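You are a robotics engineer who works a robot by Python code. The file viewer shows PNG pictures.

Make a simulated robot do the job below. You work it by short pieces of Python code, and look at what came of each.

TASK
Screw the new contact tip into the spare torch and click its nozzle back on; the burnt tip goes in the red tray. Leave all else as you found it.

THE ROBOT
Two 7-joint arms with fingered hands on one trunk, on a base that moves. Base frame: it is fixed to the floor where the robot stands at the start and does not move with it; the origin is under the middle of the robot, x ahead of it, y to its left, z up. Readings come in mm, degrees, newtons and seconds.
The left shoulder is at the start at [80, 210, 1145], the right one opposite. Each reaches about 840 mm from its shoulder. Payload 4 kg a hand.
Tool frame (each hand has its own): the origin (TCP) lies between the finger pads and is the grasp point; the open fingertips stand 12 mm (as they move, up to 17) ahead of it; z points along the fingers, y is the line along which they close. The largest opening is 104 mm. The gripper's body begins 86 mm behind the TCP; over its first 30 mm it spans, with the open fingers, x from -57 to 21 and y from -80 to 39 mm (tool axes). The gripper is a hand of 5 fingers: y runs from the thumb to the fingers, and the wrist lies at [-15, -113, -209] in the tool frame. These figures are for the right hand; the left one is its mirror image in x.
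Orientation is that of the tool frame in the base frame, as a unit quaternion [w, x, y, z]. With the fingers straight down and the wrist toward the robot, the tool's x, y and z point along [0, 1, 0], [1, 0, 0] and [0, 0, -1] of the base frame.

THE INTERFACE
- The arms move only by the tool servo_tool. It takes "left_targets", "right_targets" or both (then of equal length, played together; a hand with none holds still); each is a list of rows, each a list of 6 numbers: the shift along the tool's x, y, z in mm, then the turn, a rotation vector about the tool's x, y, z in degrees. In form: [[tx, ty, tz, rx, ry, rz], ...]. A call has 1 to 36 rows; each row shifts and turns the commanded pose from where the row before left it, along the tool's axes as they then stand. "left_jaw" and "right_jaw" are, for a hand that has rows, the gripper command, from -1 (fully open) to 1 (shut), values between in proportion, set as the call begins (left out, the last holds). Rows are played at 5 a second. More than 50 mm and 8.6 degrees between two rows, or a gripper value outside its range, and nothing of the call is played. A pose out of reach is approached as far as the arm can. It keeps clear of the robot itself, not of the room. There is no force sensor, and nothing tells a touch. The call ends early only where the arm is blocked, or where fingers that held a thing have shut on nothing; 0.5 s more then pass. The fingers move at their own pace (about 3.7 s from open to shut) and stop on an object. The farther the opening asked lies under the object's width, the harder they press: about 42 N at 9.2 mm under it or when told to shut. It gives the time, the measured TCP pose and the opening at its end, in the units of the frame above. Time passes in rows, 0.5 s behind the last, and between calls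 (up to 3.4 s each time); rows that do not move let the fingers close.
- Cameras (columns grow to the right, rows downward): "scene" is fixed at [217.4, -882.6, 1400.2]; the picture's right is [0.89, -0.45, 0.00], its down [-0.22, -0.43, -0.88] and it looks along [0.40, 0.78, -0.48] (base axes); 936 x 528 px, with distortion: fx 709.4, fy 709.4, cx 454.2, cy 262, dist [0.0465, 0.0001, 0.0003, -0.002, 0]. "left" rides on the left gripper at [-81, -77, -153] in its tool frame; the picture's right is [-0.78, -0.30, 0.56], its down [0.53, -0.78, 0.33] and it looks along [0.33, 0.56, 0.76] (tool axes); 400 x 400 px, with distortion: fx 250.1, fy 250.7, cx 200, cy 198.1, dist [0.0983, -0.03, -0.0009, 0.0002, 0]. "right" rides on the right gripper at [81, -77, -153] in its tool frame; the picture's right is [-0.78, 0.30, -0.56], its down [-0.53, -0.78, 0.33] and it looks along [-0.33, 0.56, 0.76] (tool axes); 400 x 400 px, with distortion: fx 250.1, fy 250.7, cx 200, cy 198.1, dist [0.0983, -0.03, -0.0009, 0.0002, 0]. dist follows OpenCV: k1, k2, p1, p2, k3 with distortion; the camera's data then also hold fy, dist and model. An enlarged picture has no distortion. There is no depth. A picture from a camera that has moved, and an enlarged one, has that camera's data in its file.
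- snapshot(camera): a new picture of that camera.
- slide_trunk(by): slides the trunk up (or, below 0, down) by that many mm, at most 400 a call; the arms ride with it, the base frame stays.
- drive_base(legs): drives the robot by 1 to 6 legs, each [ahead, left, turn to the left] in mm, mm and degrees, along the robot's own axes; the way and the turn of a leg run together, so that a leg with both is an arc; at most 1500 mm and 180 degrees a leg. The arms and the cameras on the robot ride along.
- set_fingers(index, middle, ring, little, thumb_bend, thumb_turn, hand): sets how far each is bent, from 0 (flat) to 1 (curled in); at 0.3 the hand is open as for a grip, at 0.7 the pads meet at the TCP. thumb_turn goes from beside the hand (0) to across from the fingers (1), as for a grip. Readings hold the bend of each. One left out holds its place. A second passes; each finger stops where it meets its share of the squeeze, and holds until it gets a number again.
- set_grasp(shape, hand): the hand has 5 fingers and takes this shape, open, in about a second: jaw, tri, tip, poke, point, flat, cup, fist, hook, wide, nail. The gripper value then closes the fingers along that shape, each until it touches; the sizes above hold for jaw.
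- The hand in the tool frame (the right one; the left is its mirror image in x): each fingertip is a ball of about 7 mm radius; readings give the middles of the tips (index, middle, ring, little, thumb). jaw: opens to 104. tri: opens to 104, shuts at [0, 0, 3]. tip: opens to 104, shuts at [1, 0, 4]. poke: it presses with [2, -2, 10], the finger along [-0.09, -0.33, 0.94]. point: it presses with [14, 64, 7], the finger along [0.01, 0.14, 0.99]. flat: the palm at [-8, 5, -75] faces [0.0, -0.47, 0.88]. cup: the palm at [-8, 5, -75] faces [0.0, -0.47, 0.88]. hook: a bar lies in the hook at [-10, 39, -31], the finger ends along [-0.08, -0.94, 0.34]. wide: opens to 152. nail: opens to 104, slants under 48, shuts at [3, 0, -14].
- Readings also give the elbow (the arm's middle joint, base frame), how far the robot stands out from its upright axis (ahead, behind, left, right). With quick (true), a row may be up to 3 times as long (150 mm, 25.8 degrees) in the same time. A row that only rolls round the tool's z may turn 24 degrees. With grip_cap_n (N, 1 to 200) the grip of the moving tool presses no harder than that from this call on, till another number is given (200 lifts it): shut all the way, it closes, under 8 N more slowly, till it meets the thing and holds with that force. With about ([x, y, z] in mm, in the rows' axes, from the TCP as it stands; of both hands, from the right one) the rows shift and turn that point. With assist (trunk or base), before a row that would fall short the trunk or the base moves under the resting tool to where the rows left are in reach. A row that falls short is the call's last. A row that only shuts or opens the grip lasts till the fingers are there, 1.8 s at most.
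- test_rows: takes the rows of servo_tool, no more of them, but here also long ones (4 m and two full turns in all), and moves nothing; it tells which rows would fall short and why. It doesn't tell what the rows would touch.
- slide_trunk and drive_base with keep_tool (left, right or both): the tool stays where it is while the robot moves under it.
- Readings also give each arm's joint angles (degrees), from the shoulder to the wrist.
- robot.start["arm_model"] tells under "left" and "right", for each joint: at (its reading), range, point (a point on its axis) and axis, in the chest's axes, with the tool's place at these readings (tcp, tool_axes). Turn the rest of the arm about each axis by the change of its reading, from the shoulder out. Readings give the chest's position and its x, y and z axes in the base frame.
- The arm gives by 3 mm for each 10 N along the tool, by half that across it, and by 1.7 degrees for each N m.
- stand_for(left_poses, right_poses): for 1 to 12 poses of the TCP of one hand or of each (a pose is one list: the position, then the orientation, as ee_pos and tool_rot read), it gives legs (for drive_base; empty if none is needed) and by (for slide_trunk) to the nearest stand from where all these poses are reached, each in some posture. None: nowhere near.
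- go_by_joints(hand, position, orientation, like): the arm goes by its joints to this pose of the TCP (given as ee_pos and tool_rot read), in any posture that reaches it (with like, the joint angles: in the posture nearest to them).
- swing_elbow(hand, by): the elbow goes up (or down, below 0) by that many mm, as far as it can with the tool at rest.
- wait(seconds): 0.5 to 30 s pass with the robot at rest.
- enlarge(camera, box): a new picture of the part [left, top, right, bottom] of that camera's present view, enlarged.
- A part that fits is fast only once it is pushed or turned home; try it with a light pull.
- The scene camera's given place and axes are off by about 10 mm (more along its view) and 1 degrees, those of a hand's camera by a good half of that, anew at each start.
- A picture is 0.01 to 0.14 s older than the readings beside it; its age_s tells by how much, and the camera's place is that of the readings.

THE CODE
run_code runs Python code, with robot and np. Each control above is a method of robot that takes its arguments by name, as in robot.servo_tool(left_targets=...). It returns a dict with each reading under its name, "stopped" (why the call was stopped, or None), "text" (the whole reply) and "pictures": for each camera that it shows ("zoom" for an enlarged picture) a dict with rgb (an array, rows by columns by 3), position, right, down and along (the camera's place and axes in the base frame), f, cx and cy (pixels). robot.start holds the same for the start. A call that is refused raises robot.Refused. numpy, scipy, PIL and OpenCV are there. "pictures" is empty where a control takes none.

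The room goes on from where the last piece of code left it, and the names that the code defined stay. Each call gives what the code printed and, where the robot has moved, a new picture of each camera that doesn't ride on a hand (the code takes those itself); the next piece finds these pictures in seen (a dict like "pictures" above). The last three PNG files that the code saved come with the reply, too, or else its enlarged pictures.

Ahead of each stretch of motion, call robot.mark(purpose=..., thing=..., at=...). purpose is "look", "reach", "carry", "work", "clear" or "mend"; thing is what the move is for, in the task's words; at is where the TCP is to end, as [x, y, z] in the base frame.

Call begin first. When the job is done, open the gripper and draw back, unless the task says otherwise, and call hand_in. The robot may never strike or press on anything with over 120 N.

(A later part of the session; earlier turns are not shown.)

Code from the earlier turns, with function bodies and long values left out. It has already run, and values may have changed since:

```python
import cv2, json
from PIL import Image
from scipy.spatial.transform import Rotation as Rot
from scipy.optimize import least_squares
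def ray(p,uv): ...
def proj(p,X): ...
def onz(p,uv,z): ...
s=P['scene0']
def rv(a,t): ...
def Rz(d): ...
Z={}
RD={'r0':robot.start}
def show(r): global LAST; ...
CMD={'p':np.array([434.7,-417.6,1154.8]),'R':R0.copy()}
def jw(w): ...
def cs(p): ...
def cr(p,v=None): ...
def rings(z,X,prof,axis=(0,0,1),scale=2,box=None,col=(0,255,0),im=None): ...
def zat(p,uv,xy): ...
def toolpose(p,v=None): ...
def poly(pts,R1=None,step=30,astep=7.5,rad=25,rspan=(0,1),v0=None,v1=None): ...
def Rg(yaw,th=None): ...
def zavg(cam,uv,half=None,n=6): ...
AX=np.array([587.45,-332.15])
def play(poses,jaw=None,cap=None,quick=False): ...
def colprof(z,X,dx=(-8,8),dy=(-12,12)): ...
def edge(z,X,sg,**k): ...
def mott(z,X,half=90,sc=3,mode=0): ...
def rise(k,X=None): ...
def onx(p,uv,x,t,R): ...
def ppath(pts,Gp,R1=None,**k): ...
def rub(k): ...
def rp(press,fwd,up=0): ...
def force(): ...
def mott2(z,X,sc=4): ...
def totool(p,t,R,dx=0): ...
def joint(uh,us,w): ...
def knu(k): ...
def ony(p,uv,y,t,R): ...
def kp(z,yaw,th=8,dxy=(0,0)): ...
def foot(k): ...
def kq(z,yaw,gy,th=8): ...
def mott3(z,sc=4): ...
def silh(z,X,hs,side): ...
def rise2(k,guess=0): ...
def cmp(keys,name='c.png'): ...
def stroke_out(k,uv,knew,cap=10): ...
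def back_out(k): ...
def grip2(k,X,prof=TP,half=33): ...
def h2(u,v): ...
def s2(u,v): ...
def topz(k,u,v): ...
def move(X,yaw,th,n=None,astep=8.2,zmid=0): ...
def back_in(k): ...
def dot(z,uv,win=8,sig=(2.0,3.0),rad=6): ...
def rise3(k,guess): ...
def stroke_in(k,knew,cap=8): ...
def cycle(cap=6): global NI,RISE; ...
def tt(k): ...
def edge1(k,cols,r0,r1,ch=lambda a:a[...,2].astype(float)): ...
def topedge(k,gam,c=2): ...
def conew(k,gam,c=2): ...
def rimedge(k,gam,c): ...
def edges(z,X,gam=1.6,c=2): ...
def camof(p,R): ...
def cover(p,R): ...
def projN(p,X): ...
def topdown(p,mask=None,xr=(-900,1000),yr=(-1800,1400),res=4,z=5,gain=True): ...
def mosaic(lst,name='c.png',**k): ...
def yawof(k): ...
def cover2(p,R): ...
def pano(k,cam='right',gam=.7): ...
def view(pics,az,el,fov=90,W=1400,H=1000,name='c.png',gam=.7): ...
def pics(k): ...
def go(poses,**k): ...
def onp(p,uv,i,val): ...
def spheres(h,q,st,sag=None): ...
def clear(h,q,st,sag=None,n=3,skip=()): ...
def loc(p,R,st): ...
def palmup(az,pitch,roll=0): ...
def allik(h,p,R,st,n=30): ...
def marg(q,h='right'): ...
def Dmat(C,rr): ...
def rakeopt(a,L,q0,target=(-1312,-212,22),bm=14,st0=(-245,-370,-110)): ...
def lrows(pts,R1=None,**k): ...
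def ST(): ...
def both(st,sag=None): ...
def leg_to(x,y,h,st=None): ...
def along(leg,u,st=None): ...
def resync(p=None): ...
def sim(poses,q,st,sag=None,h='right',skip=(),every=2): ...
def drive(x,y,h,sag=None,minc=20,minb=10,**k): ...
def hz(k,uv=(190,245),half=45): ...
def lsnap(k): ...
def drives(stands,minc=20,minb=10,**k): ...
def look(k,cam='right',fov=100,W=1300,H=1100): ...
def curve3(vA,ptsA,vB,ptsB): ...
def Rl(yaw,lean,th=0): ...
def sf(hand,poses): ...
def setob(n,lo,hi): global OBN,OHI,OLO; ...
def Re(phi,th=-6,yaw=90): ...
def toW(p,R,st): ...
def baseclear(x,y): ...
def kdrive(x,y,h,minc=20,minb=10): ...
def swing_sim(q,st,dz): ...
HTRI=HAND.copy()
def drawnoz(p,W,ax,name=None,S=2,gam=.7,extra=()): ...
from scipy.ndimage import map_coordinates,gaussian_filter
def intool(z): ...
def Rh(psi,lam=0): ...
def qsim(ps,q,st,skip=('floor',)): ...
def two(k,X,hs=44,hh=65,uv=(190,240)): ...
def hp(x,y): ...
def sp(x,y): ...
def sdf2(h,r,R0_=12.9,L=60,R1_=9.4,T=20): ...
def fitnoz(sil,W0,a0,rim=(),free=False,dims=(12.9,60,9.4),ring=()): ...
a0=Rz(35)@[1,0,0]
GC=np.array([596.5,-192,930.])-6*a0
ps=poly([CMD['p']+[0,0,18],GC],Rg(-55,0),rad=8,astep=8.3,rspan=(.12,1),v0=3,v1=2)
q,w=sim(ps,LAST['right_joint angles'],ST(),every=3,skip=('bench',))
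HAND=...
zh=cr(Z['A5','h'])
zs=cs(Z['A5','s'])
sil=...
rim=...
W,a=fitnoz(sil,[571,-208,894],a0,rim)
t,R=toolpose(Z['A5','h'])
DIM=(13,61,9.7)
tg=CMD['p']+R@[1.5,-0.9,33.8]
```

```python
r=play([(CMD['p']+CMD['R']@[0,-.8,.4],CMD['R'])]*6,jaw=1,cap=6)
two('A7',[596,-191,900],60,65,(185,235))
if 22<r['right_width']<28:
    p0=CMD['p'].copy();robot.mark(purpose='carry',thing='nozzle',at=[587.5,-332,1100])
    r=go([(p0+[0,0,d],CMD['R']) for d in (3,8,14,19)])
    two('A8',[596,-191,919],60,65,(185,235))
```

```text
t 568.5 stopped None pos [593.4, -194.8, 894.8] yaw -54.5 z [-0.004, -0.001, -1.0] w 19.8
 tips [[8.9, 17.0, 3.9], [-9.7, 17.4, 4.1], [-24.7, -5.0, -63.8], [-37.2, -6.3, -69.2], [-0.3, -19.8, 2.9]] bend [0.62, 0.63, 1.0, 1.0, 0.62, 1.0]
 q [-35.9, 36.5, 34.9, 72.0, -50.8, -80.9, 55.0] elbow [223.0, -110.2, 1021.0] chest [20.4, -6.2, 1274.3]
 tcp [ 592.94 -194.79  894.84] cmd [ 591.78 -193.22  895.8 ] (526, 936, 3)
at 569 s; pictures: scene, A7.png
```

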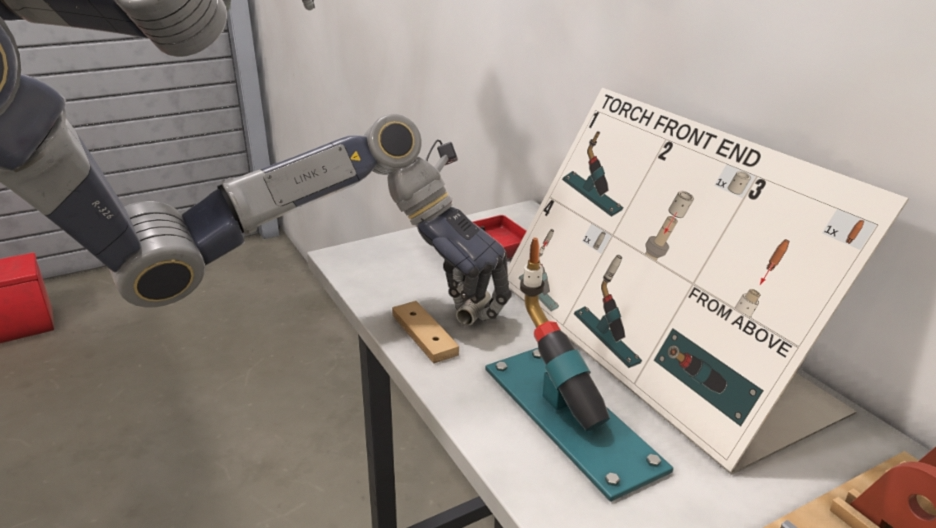

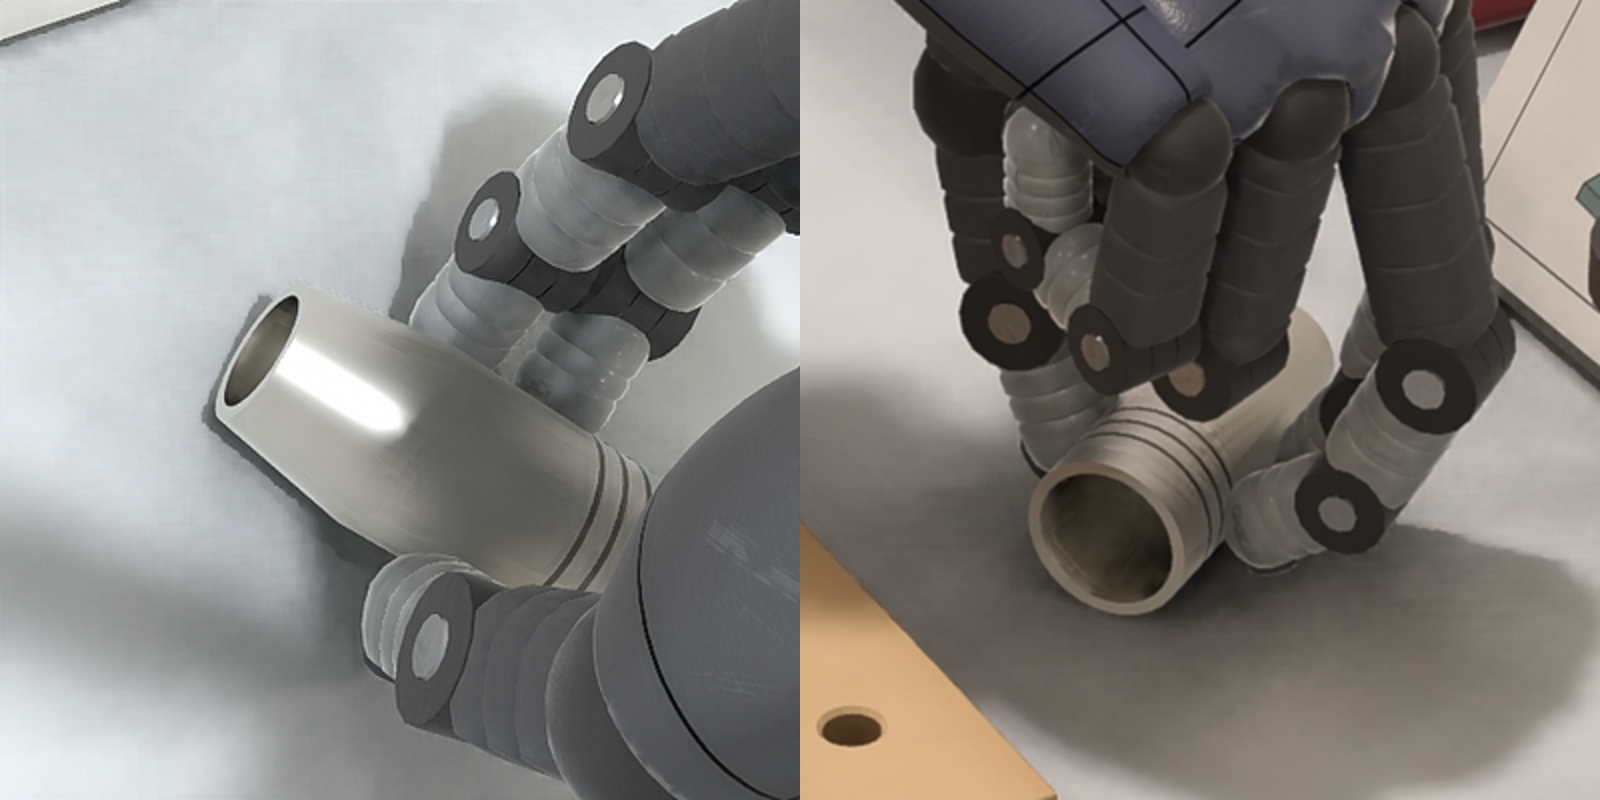

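```python
p0=CMD['p'].copy();robot.mark(purpose='carry',thing='nozzle',at=[587.5,-332,1100])
r=go([(p0+[0,0,d],CMD['R']) for d in (3,8,14,19)])
two('A8',[596,-191,919],60,65,(185,235))
c=dict(CMD)
for psi in (-70,-85,-100):
    ps=poly([[575,-200,1000],[565,-255,1110],[587.5,-332,1112],[587.5,-332,1097]],Rh(psi),rspan=(.1,.8),rad=[50,50,12],step=25,astep=6)
    print(psi);qsim(ps,LAST['right_joint angles'],ST(),('floor','bench'));CMD.update(c)
```

```text
t 569.7 stopped None pos [591.6, -195.6, 914.6] yaw -54.4 z [0.001, -0.002, -1.0] w 19.8
 tips [[8.6, 16.8, 4.2], [-9.7, 17.4, 4.1], [-24.4, -5.3, -65.1], [-36.8, -4.9, -71.3], [-0.3, -19.8, 2.9]] bend [0.62, 0.63, 1.0, 1.0, 0.62, 1.0]
 q [-36.1, 37.6, 34.5, 74.2, -51.0, -83.4, 53.1] elbow [227.3, -107.6, 1028.2] chest [20.5, -6.1, 1274.3]
 tcp [ 591.24 -194.28  914.24] cmd [ 591.78 -193.22  914.8 ] (526, 936, 3)
-70
    23 [-40.   3.  59. 106.   8. -17.  80.] marg 28 err 0 dq 13 (9, 'torch', 22) elbow [  88. -200.  975.]
-85
    24 [-46.   4.  52. 105. -60. -29. 143.] marg 23 err 0 dq 11 (10, 'torch', 21) elbow [  91. -199.  975.]
-100
    25 [-45.  11.  44.  98. -83. -48. 158.] marg 14 err 0 dq 9 (10, 'torch', 23) elbow [ 119. -174.  978.]
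at 570 s; pictures: scene, A8.png
```

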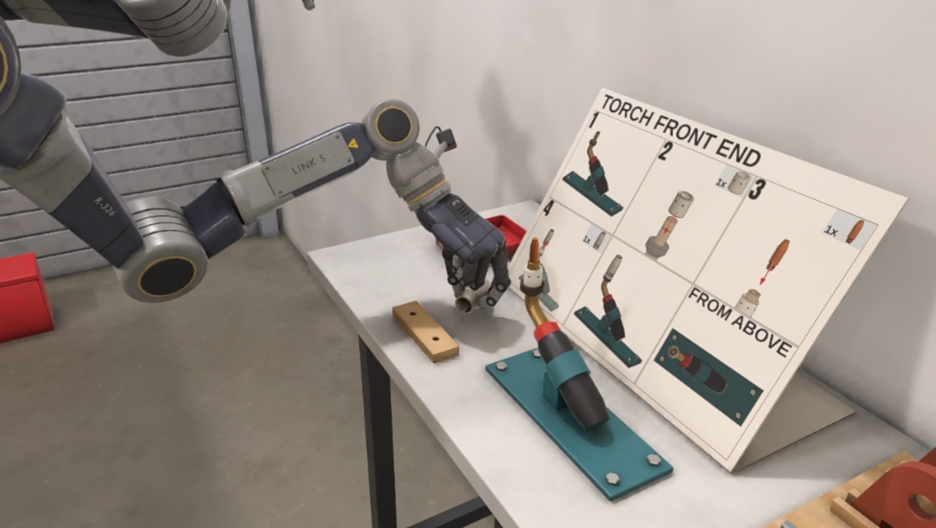

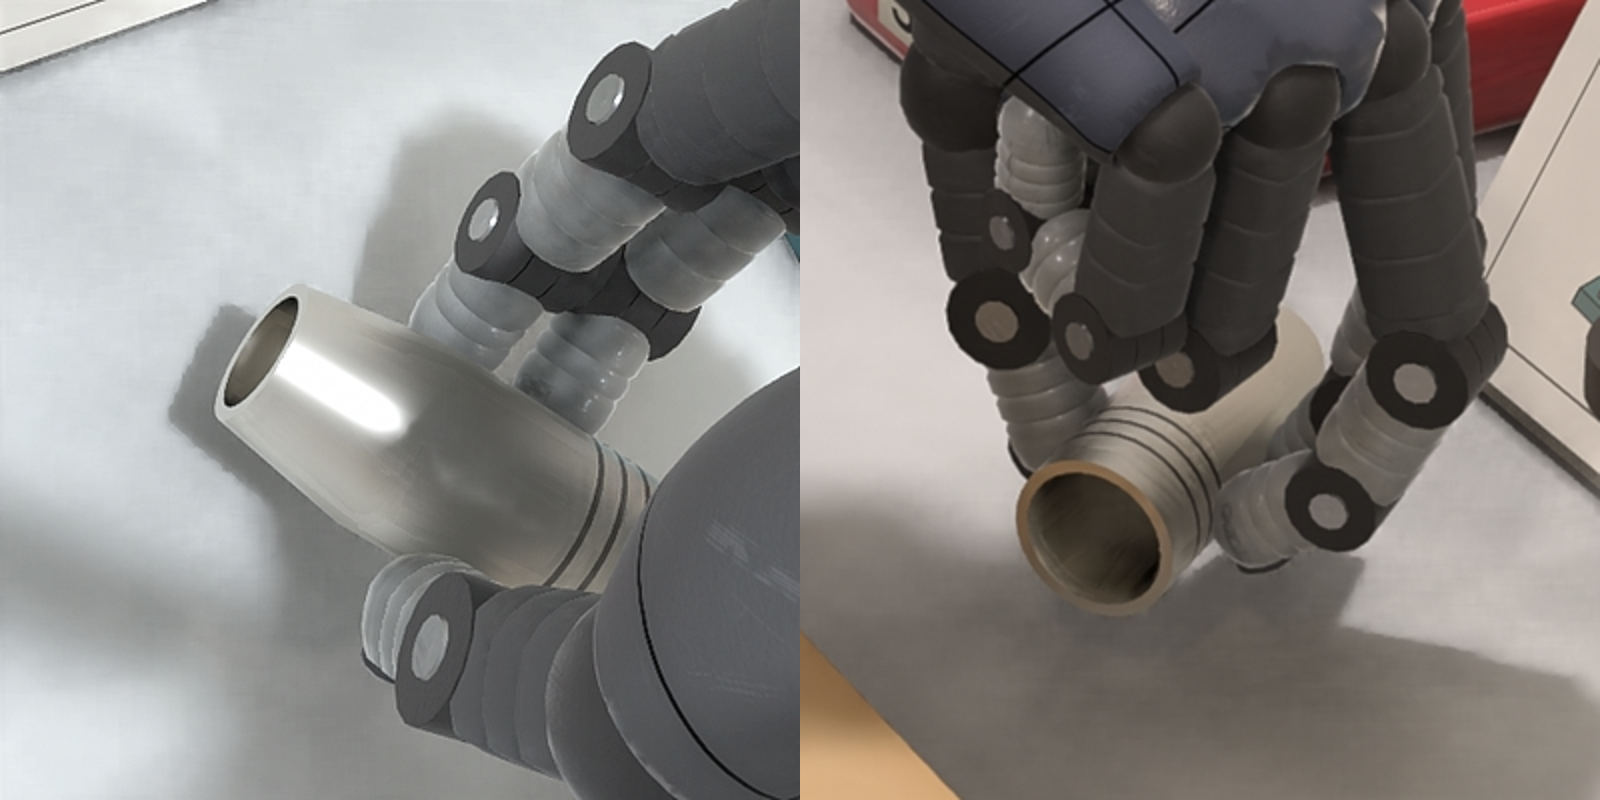

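```python
zh=cr(Z['A8','h']);zs=cs(Z['A8','s'])
HS=[(320,289),(370,309),(420,331),(480,364),(540,399),(597,434),(240,438),(285,479),(345,525),(390,552),(290,287),(250,328),(216,400)]
sil=[(zh,hp(*u)) for u in HS]+[(zs,sp(*u)) for u in [(1070,436),(1105,401),(1180,570),(1215,532),(1275,466),(1305,420),(1323,365),(1300,320)]]
rim=[(zs,sp(*u)) for u in [(1016,518),(1077,460),(1140,488),(1174,557),(1117,613),(1050,588)]]
t,R=toolpose(Z['A8','h']);W,a=fitnoz(sil,t+R@[-26,-1,3],R[:,0],rim,dims=DIM);WT=R.T@(W-t);AT=R.T@a;print(WT,np.round(AT,3).tolist())
for psi in (-45,-55,-90):
    ps=poly([[570,-195,1000],[560,-240,1115],[587.5,-332,1115],[587.5,-332,1097]],Rh(psi),rspan=(.1,.8),rad=[50,50,12],step=25,astep=6)
    print(psi);q=qsim(ps,LAST['right_joint angles'],ST(),('floor','bench'));q=qsim(poly([[587.5,-332,1028]],step=8),q,ST(),('floor','torch'));CMD.update(c)
```

```text
W [ 568.68 -207.97  912.03] axis [0.809, 0.588, -0.022] dims (13, 61, 9.7) res [ 0.15  0.1  -0.19 -0.33 -0.16 -0.18 -0.32  0.1   0.01  0.27 -0.34 -0.19 -0.23 -0.21 -0.25 -0.25 -0.26 -0.33  0.41  0.1   0.01 -0.39 -0.26 -0.04  0.29 -0.33
 -0.24]
[-26.78  -0.69   1.91] [1.0, -0.008, 0.02]
-45
    23 [-16.  21.  64.  95.  63. -60.  16.] marg 28 err 0 dq 11 (0, 'torch', 22) elbow [ 186. -172.  991.]
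    10 [-18.  16.  66.  85.  74. -56.   2.] marg 52 err 0 dq 2 (-13, 'thandle', 16) elbow [ 161. -175.  984.]
-55
    23 [-26.  11.  62. 101.  59. -40.  26.] marg 27 err 0 dq 13 (4, 'torch', 22) elbow [ 134. -178.  979.]
    10 [-28.   5.  61.  91.  80. -32.   6.] marg 46 err 0 dq 2 (-10, 'thandle', 22) elbow [ 104. -192.  975.]
-90
    24 [-46.   6.  50. 103. -69. -36. 150.] marg 21 err 0 dq 10 (10, 'torch', 21) elbow [  98. -191.  975.]
    10 [-66.   2.  68.  93. -85. -35. 172.] marg 0 err 2 dq 17 (2, 'thandle', 22) elbow [  81. -206.  975.]
at 570 s; pictures: none, as the robot has not moved
```

```python
sc=cs(s)
pl=[onz(sc,uv,887) for uv in [(486,365),(612,494),(674,466)]];print('plate',pl)
TC=[(onp(sc,uv,0,587.5),r_) for uv,r_ in [((532,287),14),((531,303),8),((541,322),8),((547,331),15),((557,350),20),((567,366),22),((592,412),20)]]
for X,r_ in TC:print(np.round(X),r_)
TS=np.array([np.r_[a_[0]+(b_[0]-a_[0])*u,a_[1]+(b_[1]-a_[1])*u] for a_,b_ in zip(TC[:-1],TC[1:]) for u in np.linspace(0,1,6)]+[[587.5,-332.2,z_,r_] for z_,r_ in [(1010,10),(1020,10),(1030,7),(1040,5),(1050,5),(1057,4)]])
def tclear(p,R,H=None,noz=False):
    H=HAND if H is None else H
    if noz: H=np.r_[H,[np.r_[WT+AT*h,16] for h in (8,20,35,50)]]
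    C=p+H[:,:3]@R.T;D=np.linalg.norm(C[:,None]-TS[None,:,:3],axis=2)-H[:,3:4]-TS[None,:,3];i=np.unravel_index(D.argmin(),D.shape);return round(D.min()),int(i[0]),int(i[1])
for psi in (-45,-55,-65,-90): print(psi,tclear(np.array([587.5,-332,1030]),Rh(psi)))
ps=poly([[570,-195,1000],[560,-240,1115],[587.5,-332,1115],[587.5,-332,1097]],Rh(-55),rspan=(.1,.8),rad=[50,50,12],step=25,astep=6)
print([tclear(p,R,noz=True)[0] for p,R in ps])
```

```text
plate [array([ 548.74, -303.03,  887.  ]), array([ 557.18, -529.41,  887.  ]), array([ 634.4 , -528.29,  887.  ])]
[ 588. -332. 1000.] 14
[ 588. -332.  979.] 8
[ 588. -354.  967.] 8
[ 588. -366.  962.] 15
[ 588. -387.  950.] 20
[ 588. -406.  942.] 22
[ 588. -454.  916.] 20
-45 (1, 11, 17)
-55 (4, 17, 37)
-65 (4, 17, 37)
-90 (4, 17, 37)
[60, 60, 62, 63, 61, 59, 57, 56, 55, 52, 49, 47, 47, 47, 45, 43, 35, 25, 20, 21, 19, 8, 1]
at 570 s; pictures: none, as the robot has not moved
```

```python
def Rup(psi,a): return Rh(psi)@Rot.from_rotvec(np.cross(a,[1,0,0])).as_matrix()
AT=np.array([1,-.008,.014]);RM=Rup(-60,AT);print(RM@AT,tclear(np.array([587.5,-332,1030]),RM,HAND[:14]))
def tcpfor(zb,d=(0,0)): return np.array([AX[0]+d[0],AX[1]+d[1],zb])-RM@WT
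ps=poly([[572,-195,1000],[565,-240,1118],tcpfor(1090),tcpfor(1069)],RM,rspan=(.1,.8),rad=[50,50,12],step=25,astep=6,v1=4)
print([tclear(p,R,noz=True)[0] for p,R in ps]);qsim(ps,LAST['right_joint angles'],ST(),('floor','bench','torch'));CMD.update(c)
robot.mark(purpose='carry',thing='nozzle',at=[float(v) for v in tcpfor(1010)])
r=go(ps)
two('B1',[587.5,-332,1075],60,75,(205,245))
```

```text
[-0. -0.  1.] (7, 11, 17)
[60, 60, 62, 63, 61, 60, 58, 57, 55, 52, 49, 49, 49, 49, 48, 44, 36, 25, 22, 24, 18, 6, 0]
    23 [-30.   7.  60. 103.  54. -29.  35.] marg 27 err 0 dq 11 (42, 'block', 29) elbow [ 110. -188.  976.]
t 574.8 stopped None pos [587.5, -337.9, 1096.3] yaw -60.2 z [0.867, 0.497, 0.013] w 19.7
 tips [[8.6, 16.8, 4.2], [-9.7, 17.4, 4.1], [-25.1, -4.4, -65.6], [-36.8, -4.9, -71.3], [-0.3, -19.8, 2.9]] bend [0.63, 0.63, 1.0, 1.0, 0.62, 1.0]
 q [-26.0, 6.3, 55.9, 103.2, 52.9, -29.4, 36.5] elbow [106.5, -192.1, 975.0] chest [18.9, -7.1, 1274.5]
 tcp [ 587.13 -337.49 1096.2 ] cmd [ 585.92 -334.08 1095.75] (526, 936, 3)
at 575 s; pictures: scene, B1.png
```

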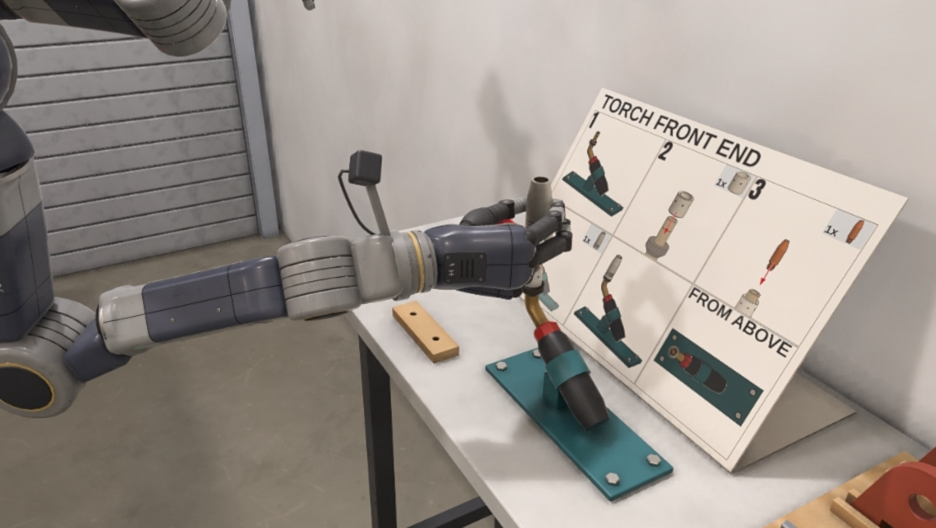

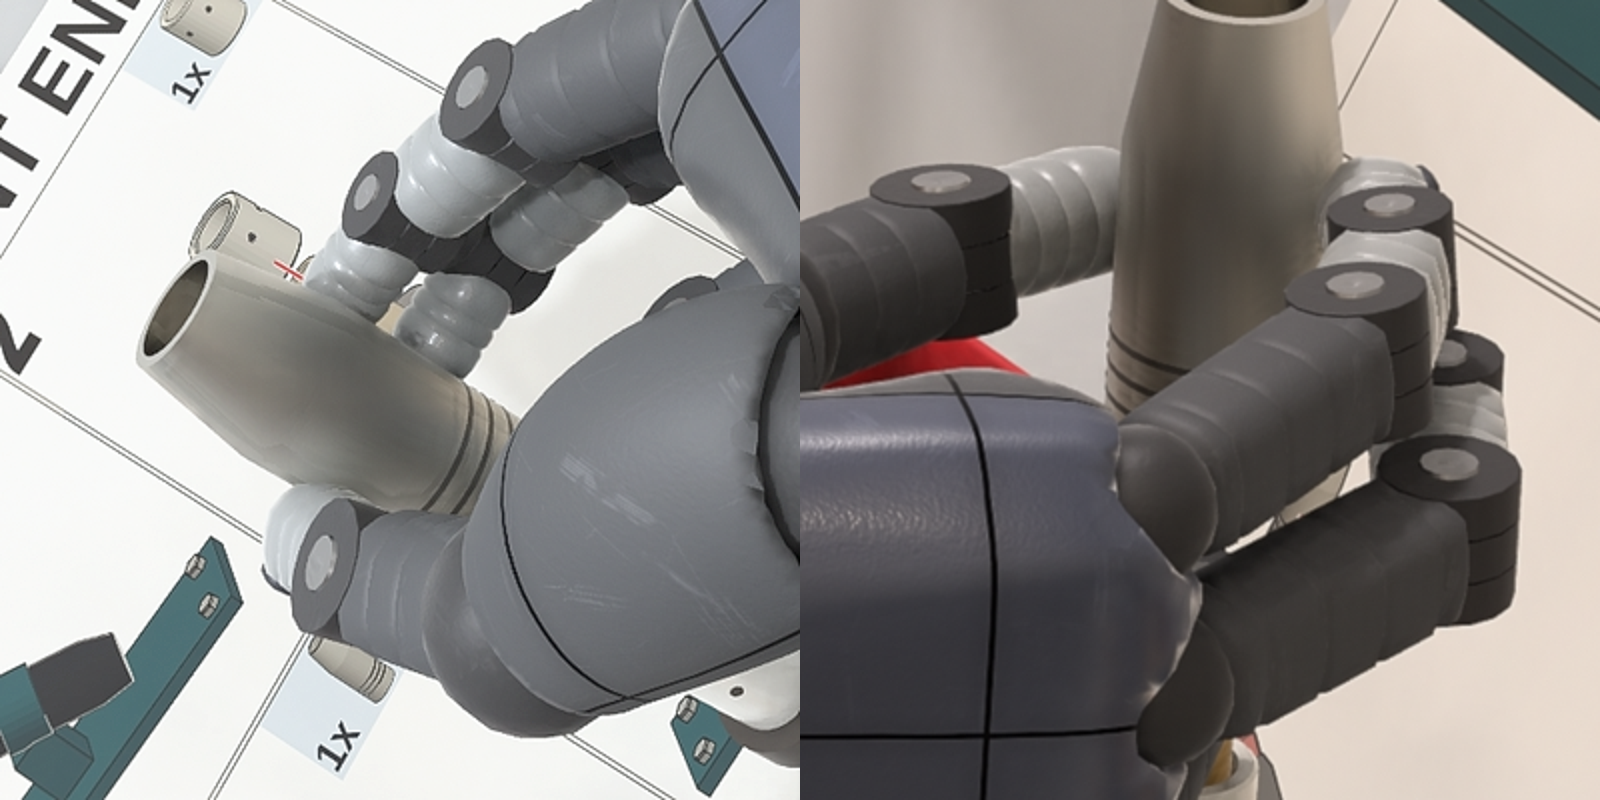

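```python
TP=[(1060.4,3),(1033.3,6.5),(1025.5,10),(1005.5,10),(1005.5,14)]
def ov(z,S,box,W=None,a=None,axy=None,gam=.8):
    z=dict(z);z['rgb']=(255*(z['rgb']/255.)**gam).astype(np.uint8);axy=AX if axy is None else axy
    im=rings(z,np.array([axy[0],axy[1],0]),TP,scale=S,box=box,col=(255,0,0))
    if W is not None: im=rings(z,W,[(0,13),(41,13),(61,9.7),(61,7.7)],axis=a,scale=S,box=box,im=im)
    return im
def three(k,W=None,a=None):
    zh=zavg('right',(185,235),65,2);t,R=toolpose(zh);Z[k,'h']=zh;RD[k]=LAST
    Z[k,'s']=zavg('scene',proj(cs(s),t+R@(WT+AT*40)),44,3)
    Z[k,'c']=zavg('right',proj(cr(robot.snapshot(camera='right')['pictures']['right']),[AX[0],AX[1],1003]),40,3)
    W=t+R@WT;a=R@AT;print('tcp',t,LAST['right_ee_pos'],'W',W,np.round(a,3).tolist())
    Image.fromarray(np.hstack([ov(cr(zh),2,(0,0,400,400),W,a),ov(cs(Z[k,'s']),2,(268,64,668,464),W,a,gam=1)])).save(k+'.png')
    Image.fromarray(ov(cr(Z[k,'c']),2,(0,0,400,400))).save(k+'c.png')
three('B1')
```

```text
tcp [ 586.76 -337.07 1096.09] [587.5, -337.9, 1096.3] W [ 588.14 -334.99 1069.35] [0.006, -0.006, 1.0]
at 575 s; pictures: B1.png, B1c.png
```

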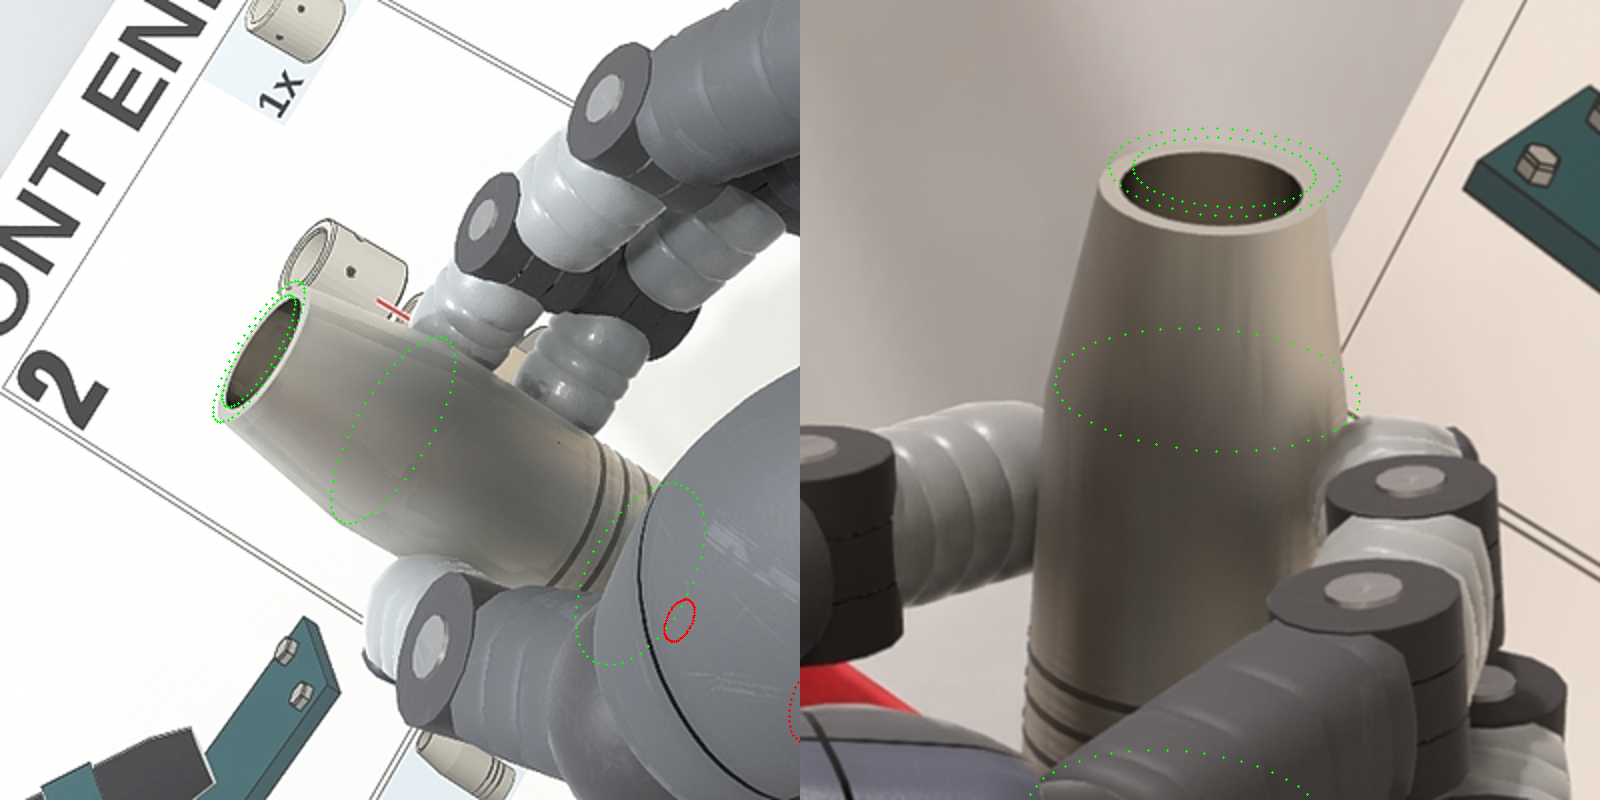

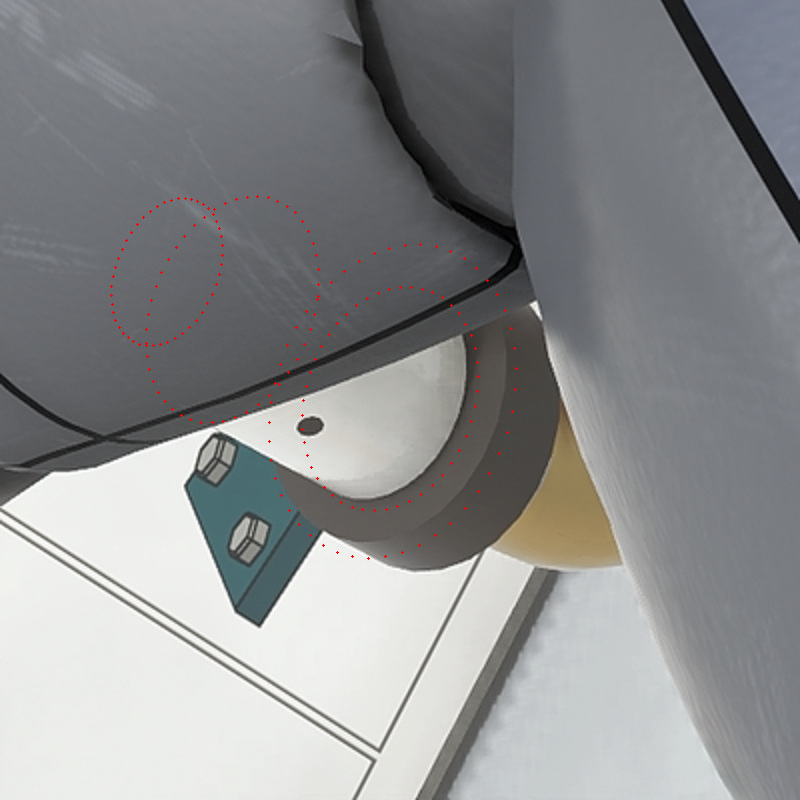

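```python
RM=rv([1,0,0],-.004)@rv([0,1,0],-.004)@RM
robot.mark(purpose='carry',thing='nozzle',at=[float(v) for v in tcpfor(1010)])
r=go(poly([tcpfor(1063,(0,2)),tcpfor(1030,(0,2))],RM,step=7,rad=3))
three('B2')
```

```text
t 576.6 stopped None pos [586.2, -333.7, 1057.4] yaw -60.2 z [0.867, 0.497, 0.017] w 20.0
 tips [[8.6, 17.3, 4.4], [-9.7, 17.4, 4.1], [-24.5, -4.6, -65.2], [-36.8, -4.9, -71.3], [-0.3, -19.8, 2.9]] bend [0.62, 0.62, 1.0, 1.0, 0.61, 1.0]
 q [-26.9, 1.6, 53.4, 97.8, 67.7, -21.6, 23.7] elbow [87.1, -207.3, 974.1] chest [18.8, -7.1, 1274.5]
tcp [ 585.9  -332.89 1057.31] [586.2, -333.7, 1057.4] W [ 587.46 -330.89 1030.56] [-0.001, -0.003, 1.0]
at 577 s; pictures: scene, B2.png, B2c.png
```

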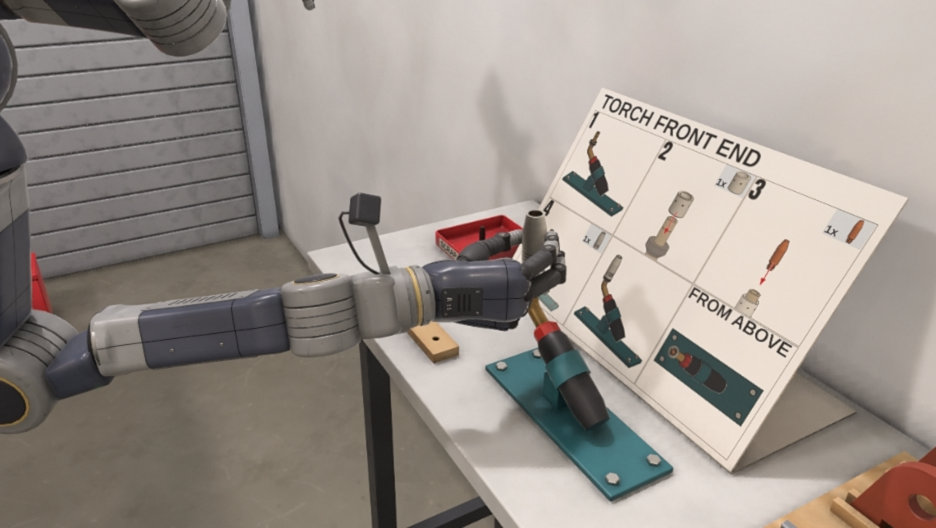

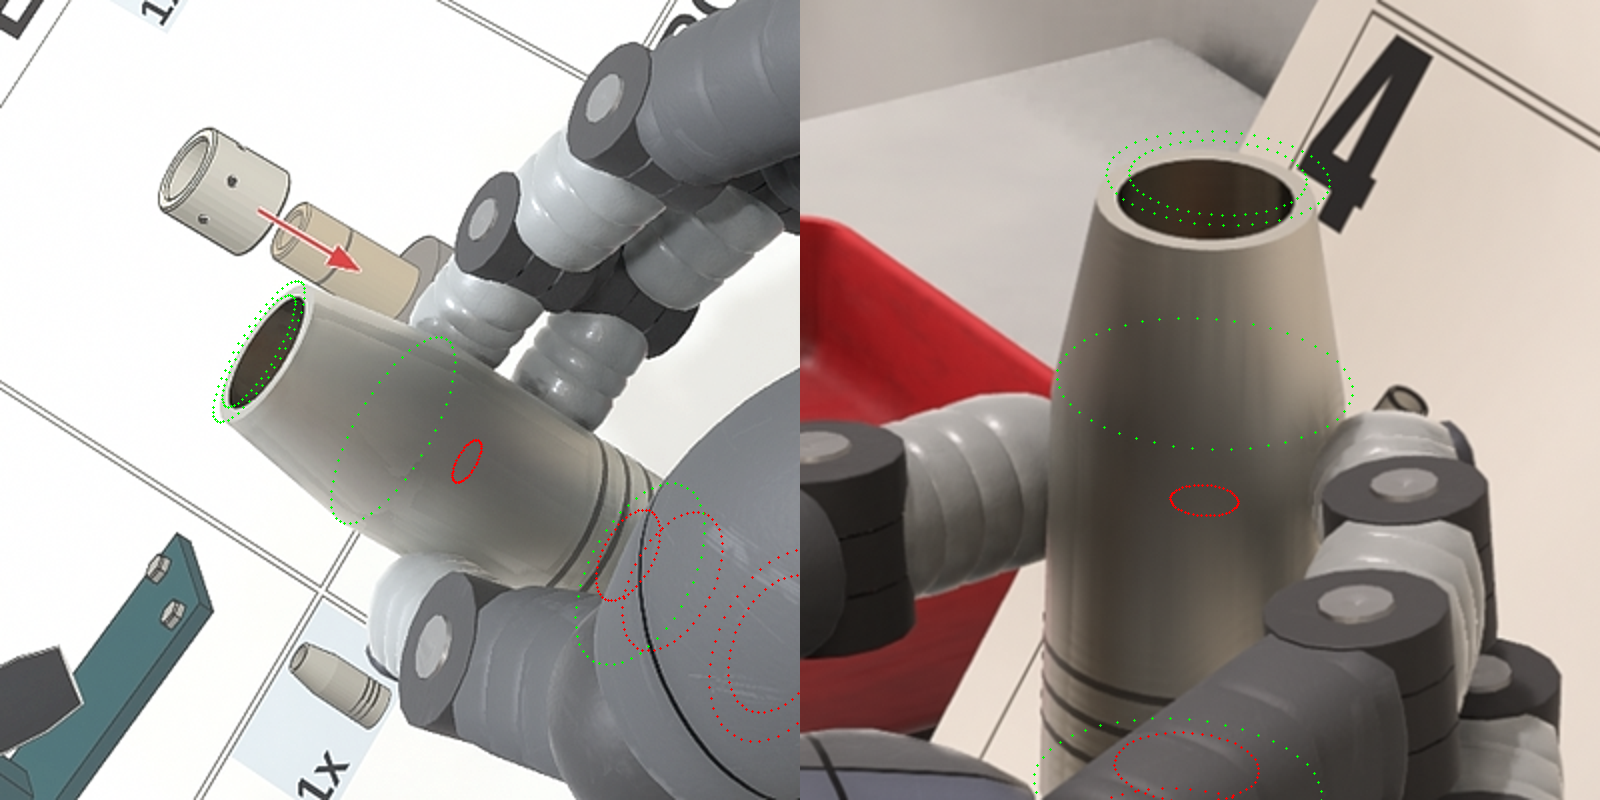

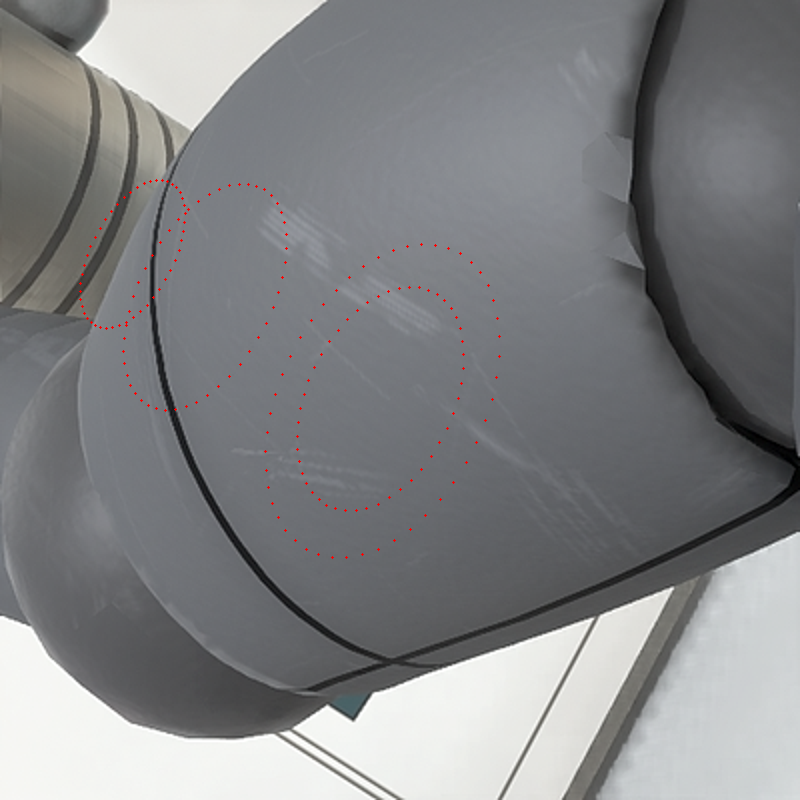

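```python
RM=rv(np.array([.56,.83,0]),np.radians(1.1))@RM
D=(-.1,1.0)
robot.mark(purpose='work',thing='nozzle',at=[float(v) for v in tcpfor(1006)])
r=go([(tcpfor(z_,D),RM) for z_ in (1029.5,1028,1026,1024,1021.5,1019)])
three('B3')
```

```text
t 578.2 stopped None pos [586.9, -336.3, 1046.5] yaw -60.2 z [0.867, 0.497, 0.009] w 19.9
 tips [[8.6, 17.3, 4.4], [-9.7, 17.4, 4.1], [-24.5, -4.6, -65.2], [-36.8, -4.9, -71.3], [0.5, -18.9, 3.5]] bend [0.62, 0.62, 1.0, 1.0, 0.61, 1.0]
 q [-26.6, 1.5, 53.3, 96.4, 69.1, -21.6, 22.2] elbow [87.1, -207.3, 974.1] chest [19.7, -5.4, 1275.1]
tcp [ 586.16 -333.57 1046.75] [586.9, -336.3, 1046.5] W [ 587.4  -331.36 1020.01] [0.011, -0.011, 1.0]
at 578 s; pictures: scene, B3.png, B3c.png
```

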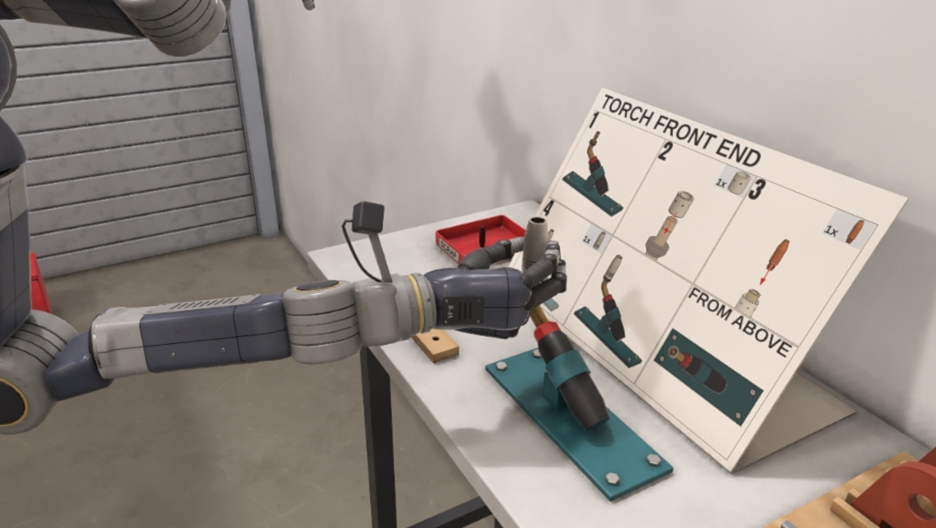

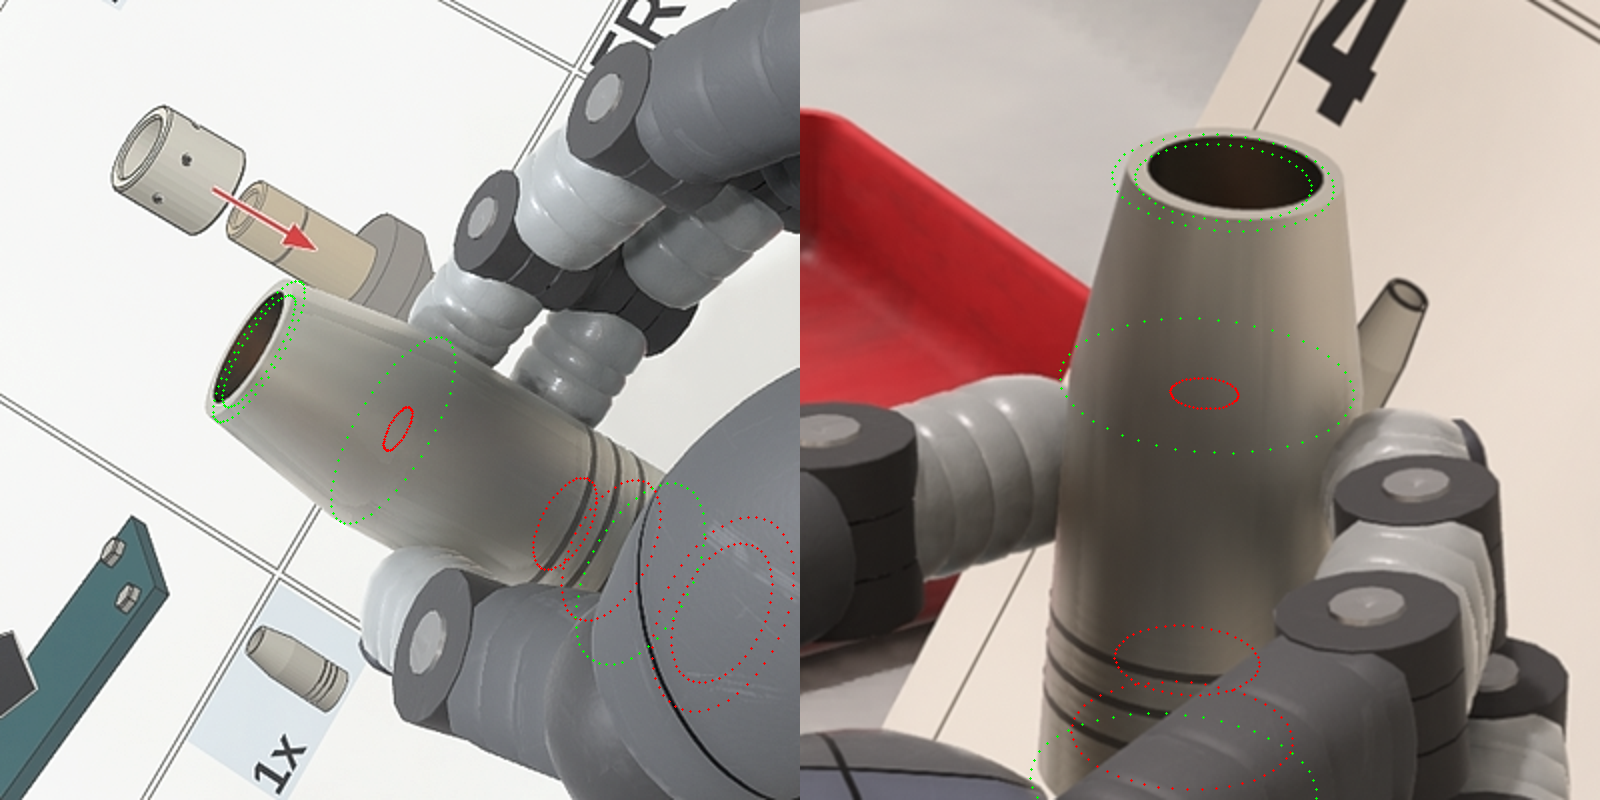

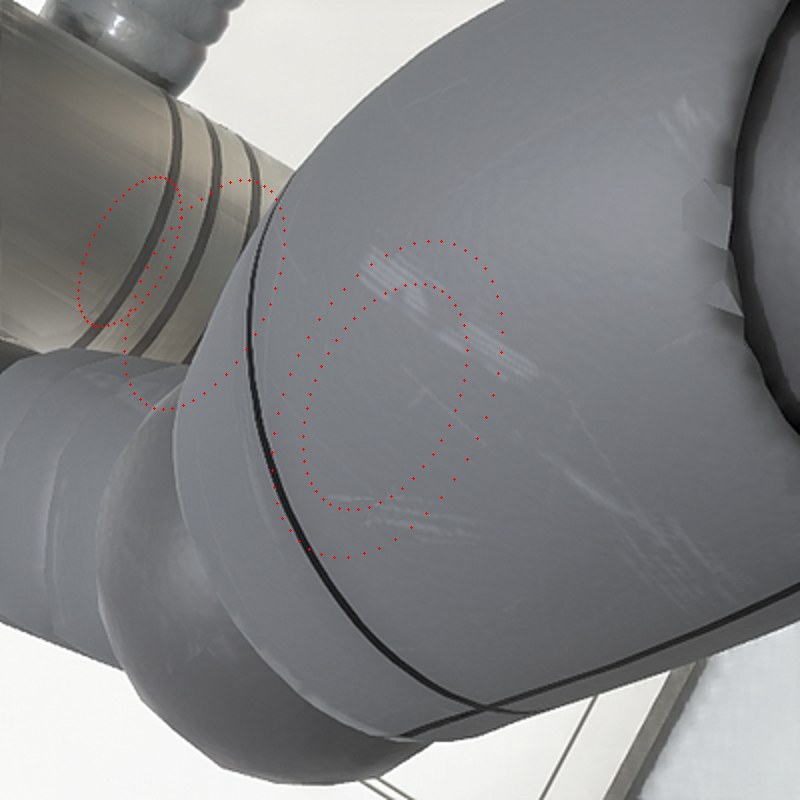

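```python
def bore(z,C,rad=7.7,show_=None):
    "pose of the dark bore circle near C: subpixel edge along rays, circle fit"
    g=gaussian_filter(z['rgb'].astype(float).mean(2),.7);u0=np.array(proj(z,C));sc_=z['f']/((C-z['position'])@z['along'])
    m=np.zeros(g.shape,np.uint8);cv2.circle(m,tuple(int(v) for v in u0),int(sc_*12),1,-1)
    gs=gaussian_filter(g,2.5);m2=np.zeros(g.shape,np.uint8);cv2.circle(m2,tuple(int(v) for v in u0),int(sc_*3),1,-1)
    i=np.unravel_index(np.where(m2>0,gs,999).argmin(),g.shape);hi=np.percentile(g[m>0],60);n,lab=cv2.connectedComponents(((g<gs[i]+.55*(hi-gs[i]))&(m>0)).astype(np.uint8))
    mk=cv2.morphologyEx((lab==lab[i]).astype(np.uint8),cv2.MORPH_OPEN,np.ones((3,3),np.uint8));n,lab=cv2.connectedComponents(mk);mk=(lab==lab[i]).astype(np.uint8)
    ct=max(cv2.findContours(mk,cv2.RETR_EXTERNAL,cv2.CHAIN_APPROX_NONE)[0],key=len);(cx,cy),(w,h),an=cv2.fitEllipse(ct);pts=[]
    A=rv([0,0,1],np.radians(an))[:2,:2]
    for t_ in np.linspace(0,2*np.pi,90,endpoint=False):
        p_=np.array([cx,cy])+A@[w/2*np.cos(t_),h/2*np.sin(t_)];n_=A@[np.cos(t_)/w,np.sin(t_)/h];n_/=np.linalg.norm(n_);ss=np.linspace(-2.5,3,56)
        pr=np.gradient(map_coordinates(g,[(p_[1]+ss*n_[1]),(p_[0]+ss*n_[0])],order=3));pts.append(p_+ss[pr.argmax()]*n_)
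    return np.array(pts)
def borefit(obs,C0,rad=7.7,pr=.01):
    Rs=[(z,np.array([ray(z,u)[1] for u in pts]),pts) for z,pts in obs];an=np.linspace(0,2*np.pi,2000)
    def un(x): a=np.array([x[3]/57.3,x[4]/57.3,1]);return C0+x[:3],a/np.linalg.norm(a)
    def f(x):
        C,a=un(x);res=[]
        for k,(z,Dd,pts) in enumerate(Rs):
            o=np.array(z['position']);X=o+((C-o)@a/(Dd@a))[:,None]*Dd-C;rr=np.linalg.norm(X,axis=1);tn=np.cross(a,X/rr[:,None]);nn=np.cross(Dd,tn);nn/=np.linalg.norm(nn,axis=1)[:,None]
            res.append((rr-rad-x[5+k])*np.abs((nn*X).sum(1)/rr))
        return np.r_[np.concatenate(res),x[:3]*pr]
    o=least_squares(f,np.zeros(5+len(obs)),loss='soft_l1',f_scale=.05);C,a=un(o.x);return C,a,o.x[5:]+rad,np.std(o.fun)
for k in ('B1','B2','B3'):
    t,R=toolpose(Z[k,'h']);C0=t+R@(WT+61*AT);zh=cr(Z[k,'h']);zs=cs(Z[k,'s']);oh=(zh,bore(zh,C0));os_=(zs,bore(zs,C0))
    for n,ob in (('hand',[oh]),('scene',[os_]),('both',[oh,os_])):
        C,a,rr,sd=borefit(ob,C0);print(k,n,C-[AX[0],AX[1],0],'tilt',np.degrees(a[:2]),rr,round(sd,3),'bottom',C-61*a-[AX[0],AX[1],0])
```

```text
B1 hand [  -0.02   -3.37 1130.04] tilt [-0.61 -1.56] [7.64] 0.015 bottom [   0.62   -1.71 1069.07]
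B1 scene [  -0.14   -3.22 1129.04] tilt [-0.55 -1.45] [7.67] 0.011 bottom [   0.45   -1.68 1068.06]
B1 both [  -0.97   -4.39 1129.93] tilt [ 1.12 -3.61] [8.43 7.64] 0.466 bottom [  -2.16   -0.54 1069.06]
B2 hand [  -1.43    0.66 1091.03] tilt [-2.3 -1.3] [7.67] 0.017 bottom [   1.02    2.04 1030.1 ]
B2 scene [  -1.36    0.85 1089.87] tilt [-2.35 -1.19] [7.67] 0.012 bottom [   1.14    2.12 1028.93]
B2 both [  -2.28   -0.43 1090.91] tilt [-0.46 -3.49] [8.56 7.65] 0.496 bottom [  -1.79    3.28 1030.02]
B3 hand [  -0.01    0.25 1082.53] tilt [ 1.53 -0.2 ] [7.6] 0.015 bottom [  -1.64    0.47 1021.55]
B3 scene [   1.57   -0.25 1081.9 ] tilt [1.66 0.01] [7.67] 0.012 bottom [  -0.2    -0.26 1020.92]
B3 both [   1.65   -0.1  1081.91] tilt [ 2.06 -0.23] [7.83 7.69] 0.187 bottom [  -0.54    0.14 1020.95]
at 578 s; pictures: none, as the robot has not moved
```

```python
def npose(k):
    t,R=toolpose(Z[k,'h']);C0=t+R@(WT+61*AT);zh=cr(Z[k,'h']);zs=cs(Z[k,'s'])
    for n,z in (('hand',zh),('scene',zs)):
        try:
            C,a,rr,sd=borefit([(z,bore(z,C0))],C0)
            if n=='hand': o=np.array(z['position']);C=o+(C-o)*7.67/rr[0];print('   in tool',R.T@(C-t))
            print(k,n,C-[AX[0],AX[1],0],'tilt',np.degrees(a[:2]),rr,round(sd,3),'bottom',C-61*a-[AX[0],AX[1],0],'z on axis',round(zat(z,proj(z,C),AX)[2],2))
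        except Exception as e: print(n,e)
npose('B3')
D=(-.9,1.0);WT=WT+[1.5,0,0]
p0=CMD['p']+[-.8,0,0]
r=go([(p0-[0,0,d],RM) for d in (1,3,6,9,11.5,13)])
three('B4');npose('B4')
```

```text
in tool [35.26 -0.9   3.82]
B3 hand [   1.66    0.4  1082.06] tilt [ 1.53 -0.2 ] [7.6] 0.015 bottom [   0.02    0.61 1021.08] z on axis 1082.53
B3 scene [   1.57   -0.25 1081.9 ] tilt [1.66 0.01] [7.67] 0.012 bottom [  -0.2    -0.26 1020.92] z on axis 1082.22
t 579.7 stopped None pos [586.0, -335.0, 1034.5] yaw -60.2 z [0.867, 0.497, 0.012] w 20.3
 tips [[8.6, 17.3, 4.4], [-7.9, 17.5, 4.1], [-24.5, -4.6, -65.2], [-36.8, -4.9, -71.3], [2.2, -19.5, 3.0]] bend [0.62, 0.62, 1.0, 1.0, 0.61, 1.0]
 q [-26.6, 0.8, 52.8, 94.5, 75.4, -20.3, 16.1] elbow [79.2, -206.2, 973.2] chest [19.3, -4.9, 1275.1]
tcp [ 586.05 -333.13 1035.25] [586.0, -335.0, 1034.5] W [ 587.39 -330.93 1010.01] [0.007, -0.012, 1.0]
   in tool [39.03 -0.16  5.03]
B4 hand [   2.85    0.66 1074.34] tilt [2.6  0.03] [7.57] 0.014 bottom [   0.08    0.63 1013.4 ] z on axis 1075.08
B4 scene [   2.32    0.65 1074.29] tilt [2.71 0.16] [7.67] 0.013 bottom [  -0.56    0.48 1013.36] z on axis 1075.19
at 580 s; pictures: scene, B4.png, B4c.png
```

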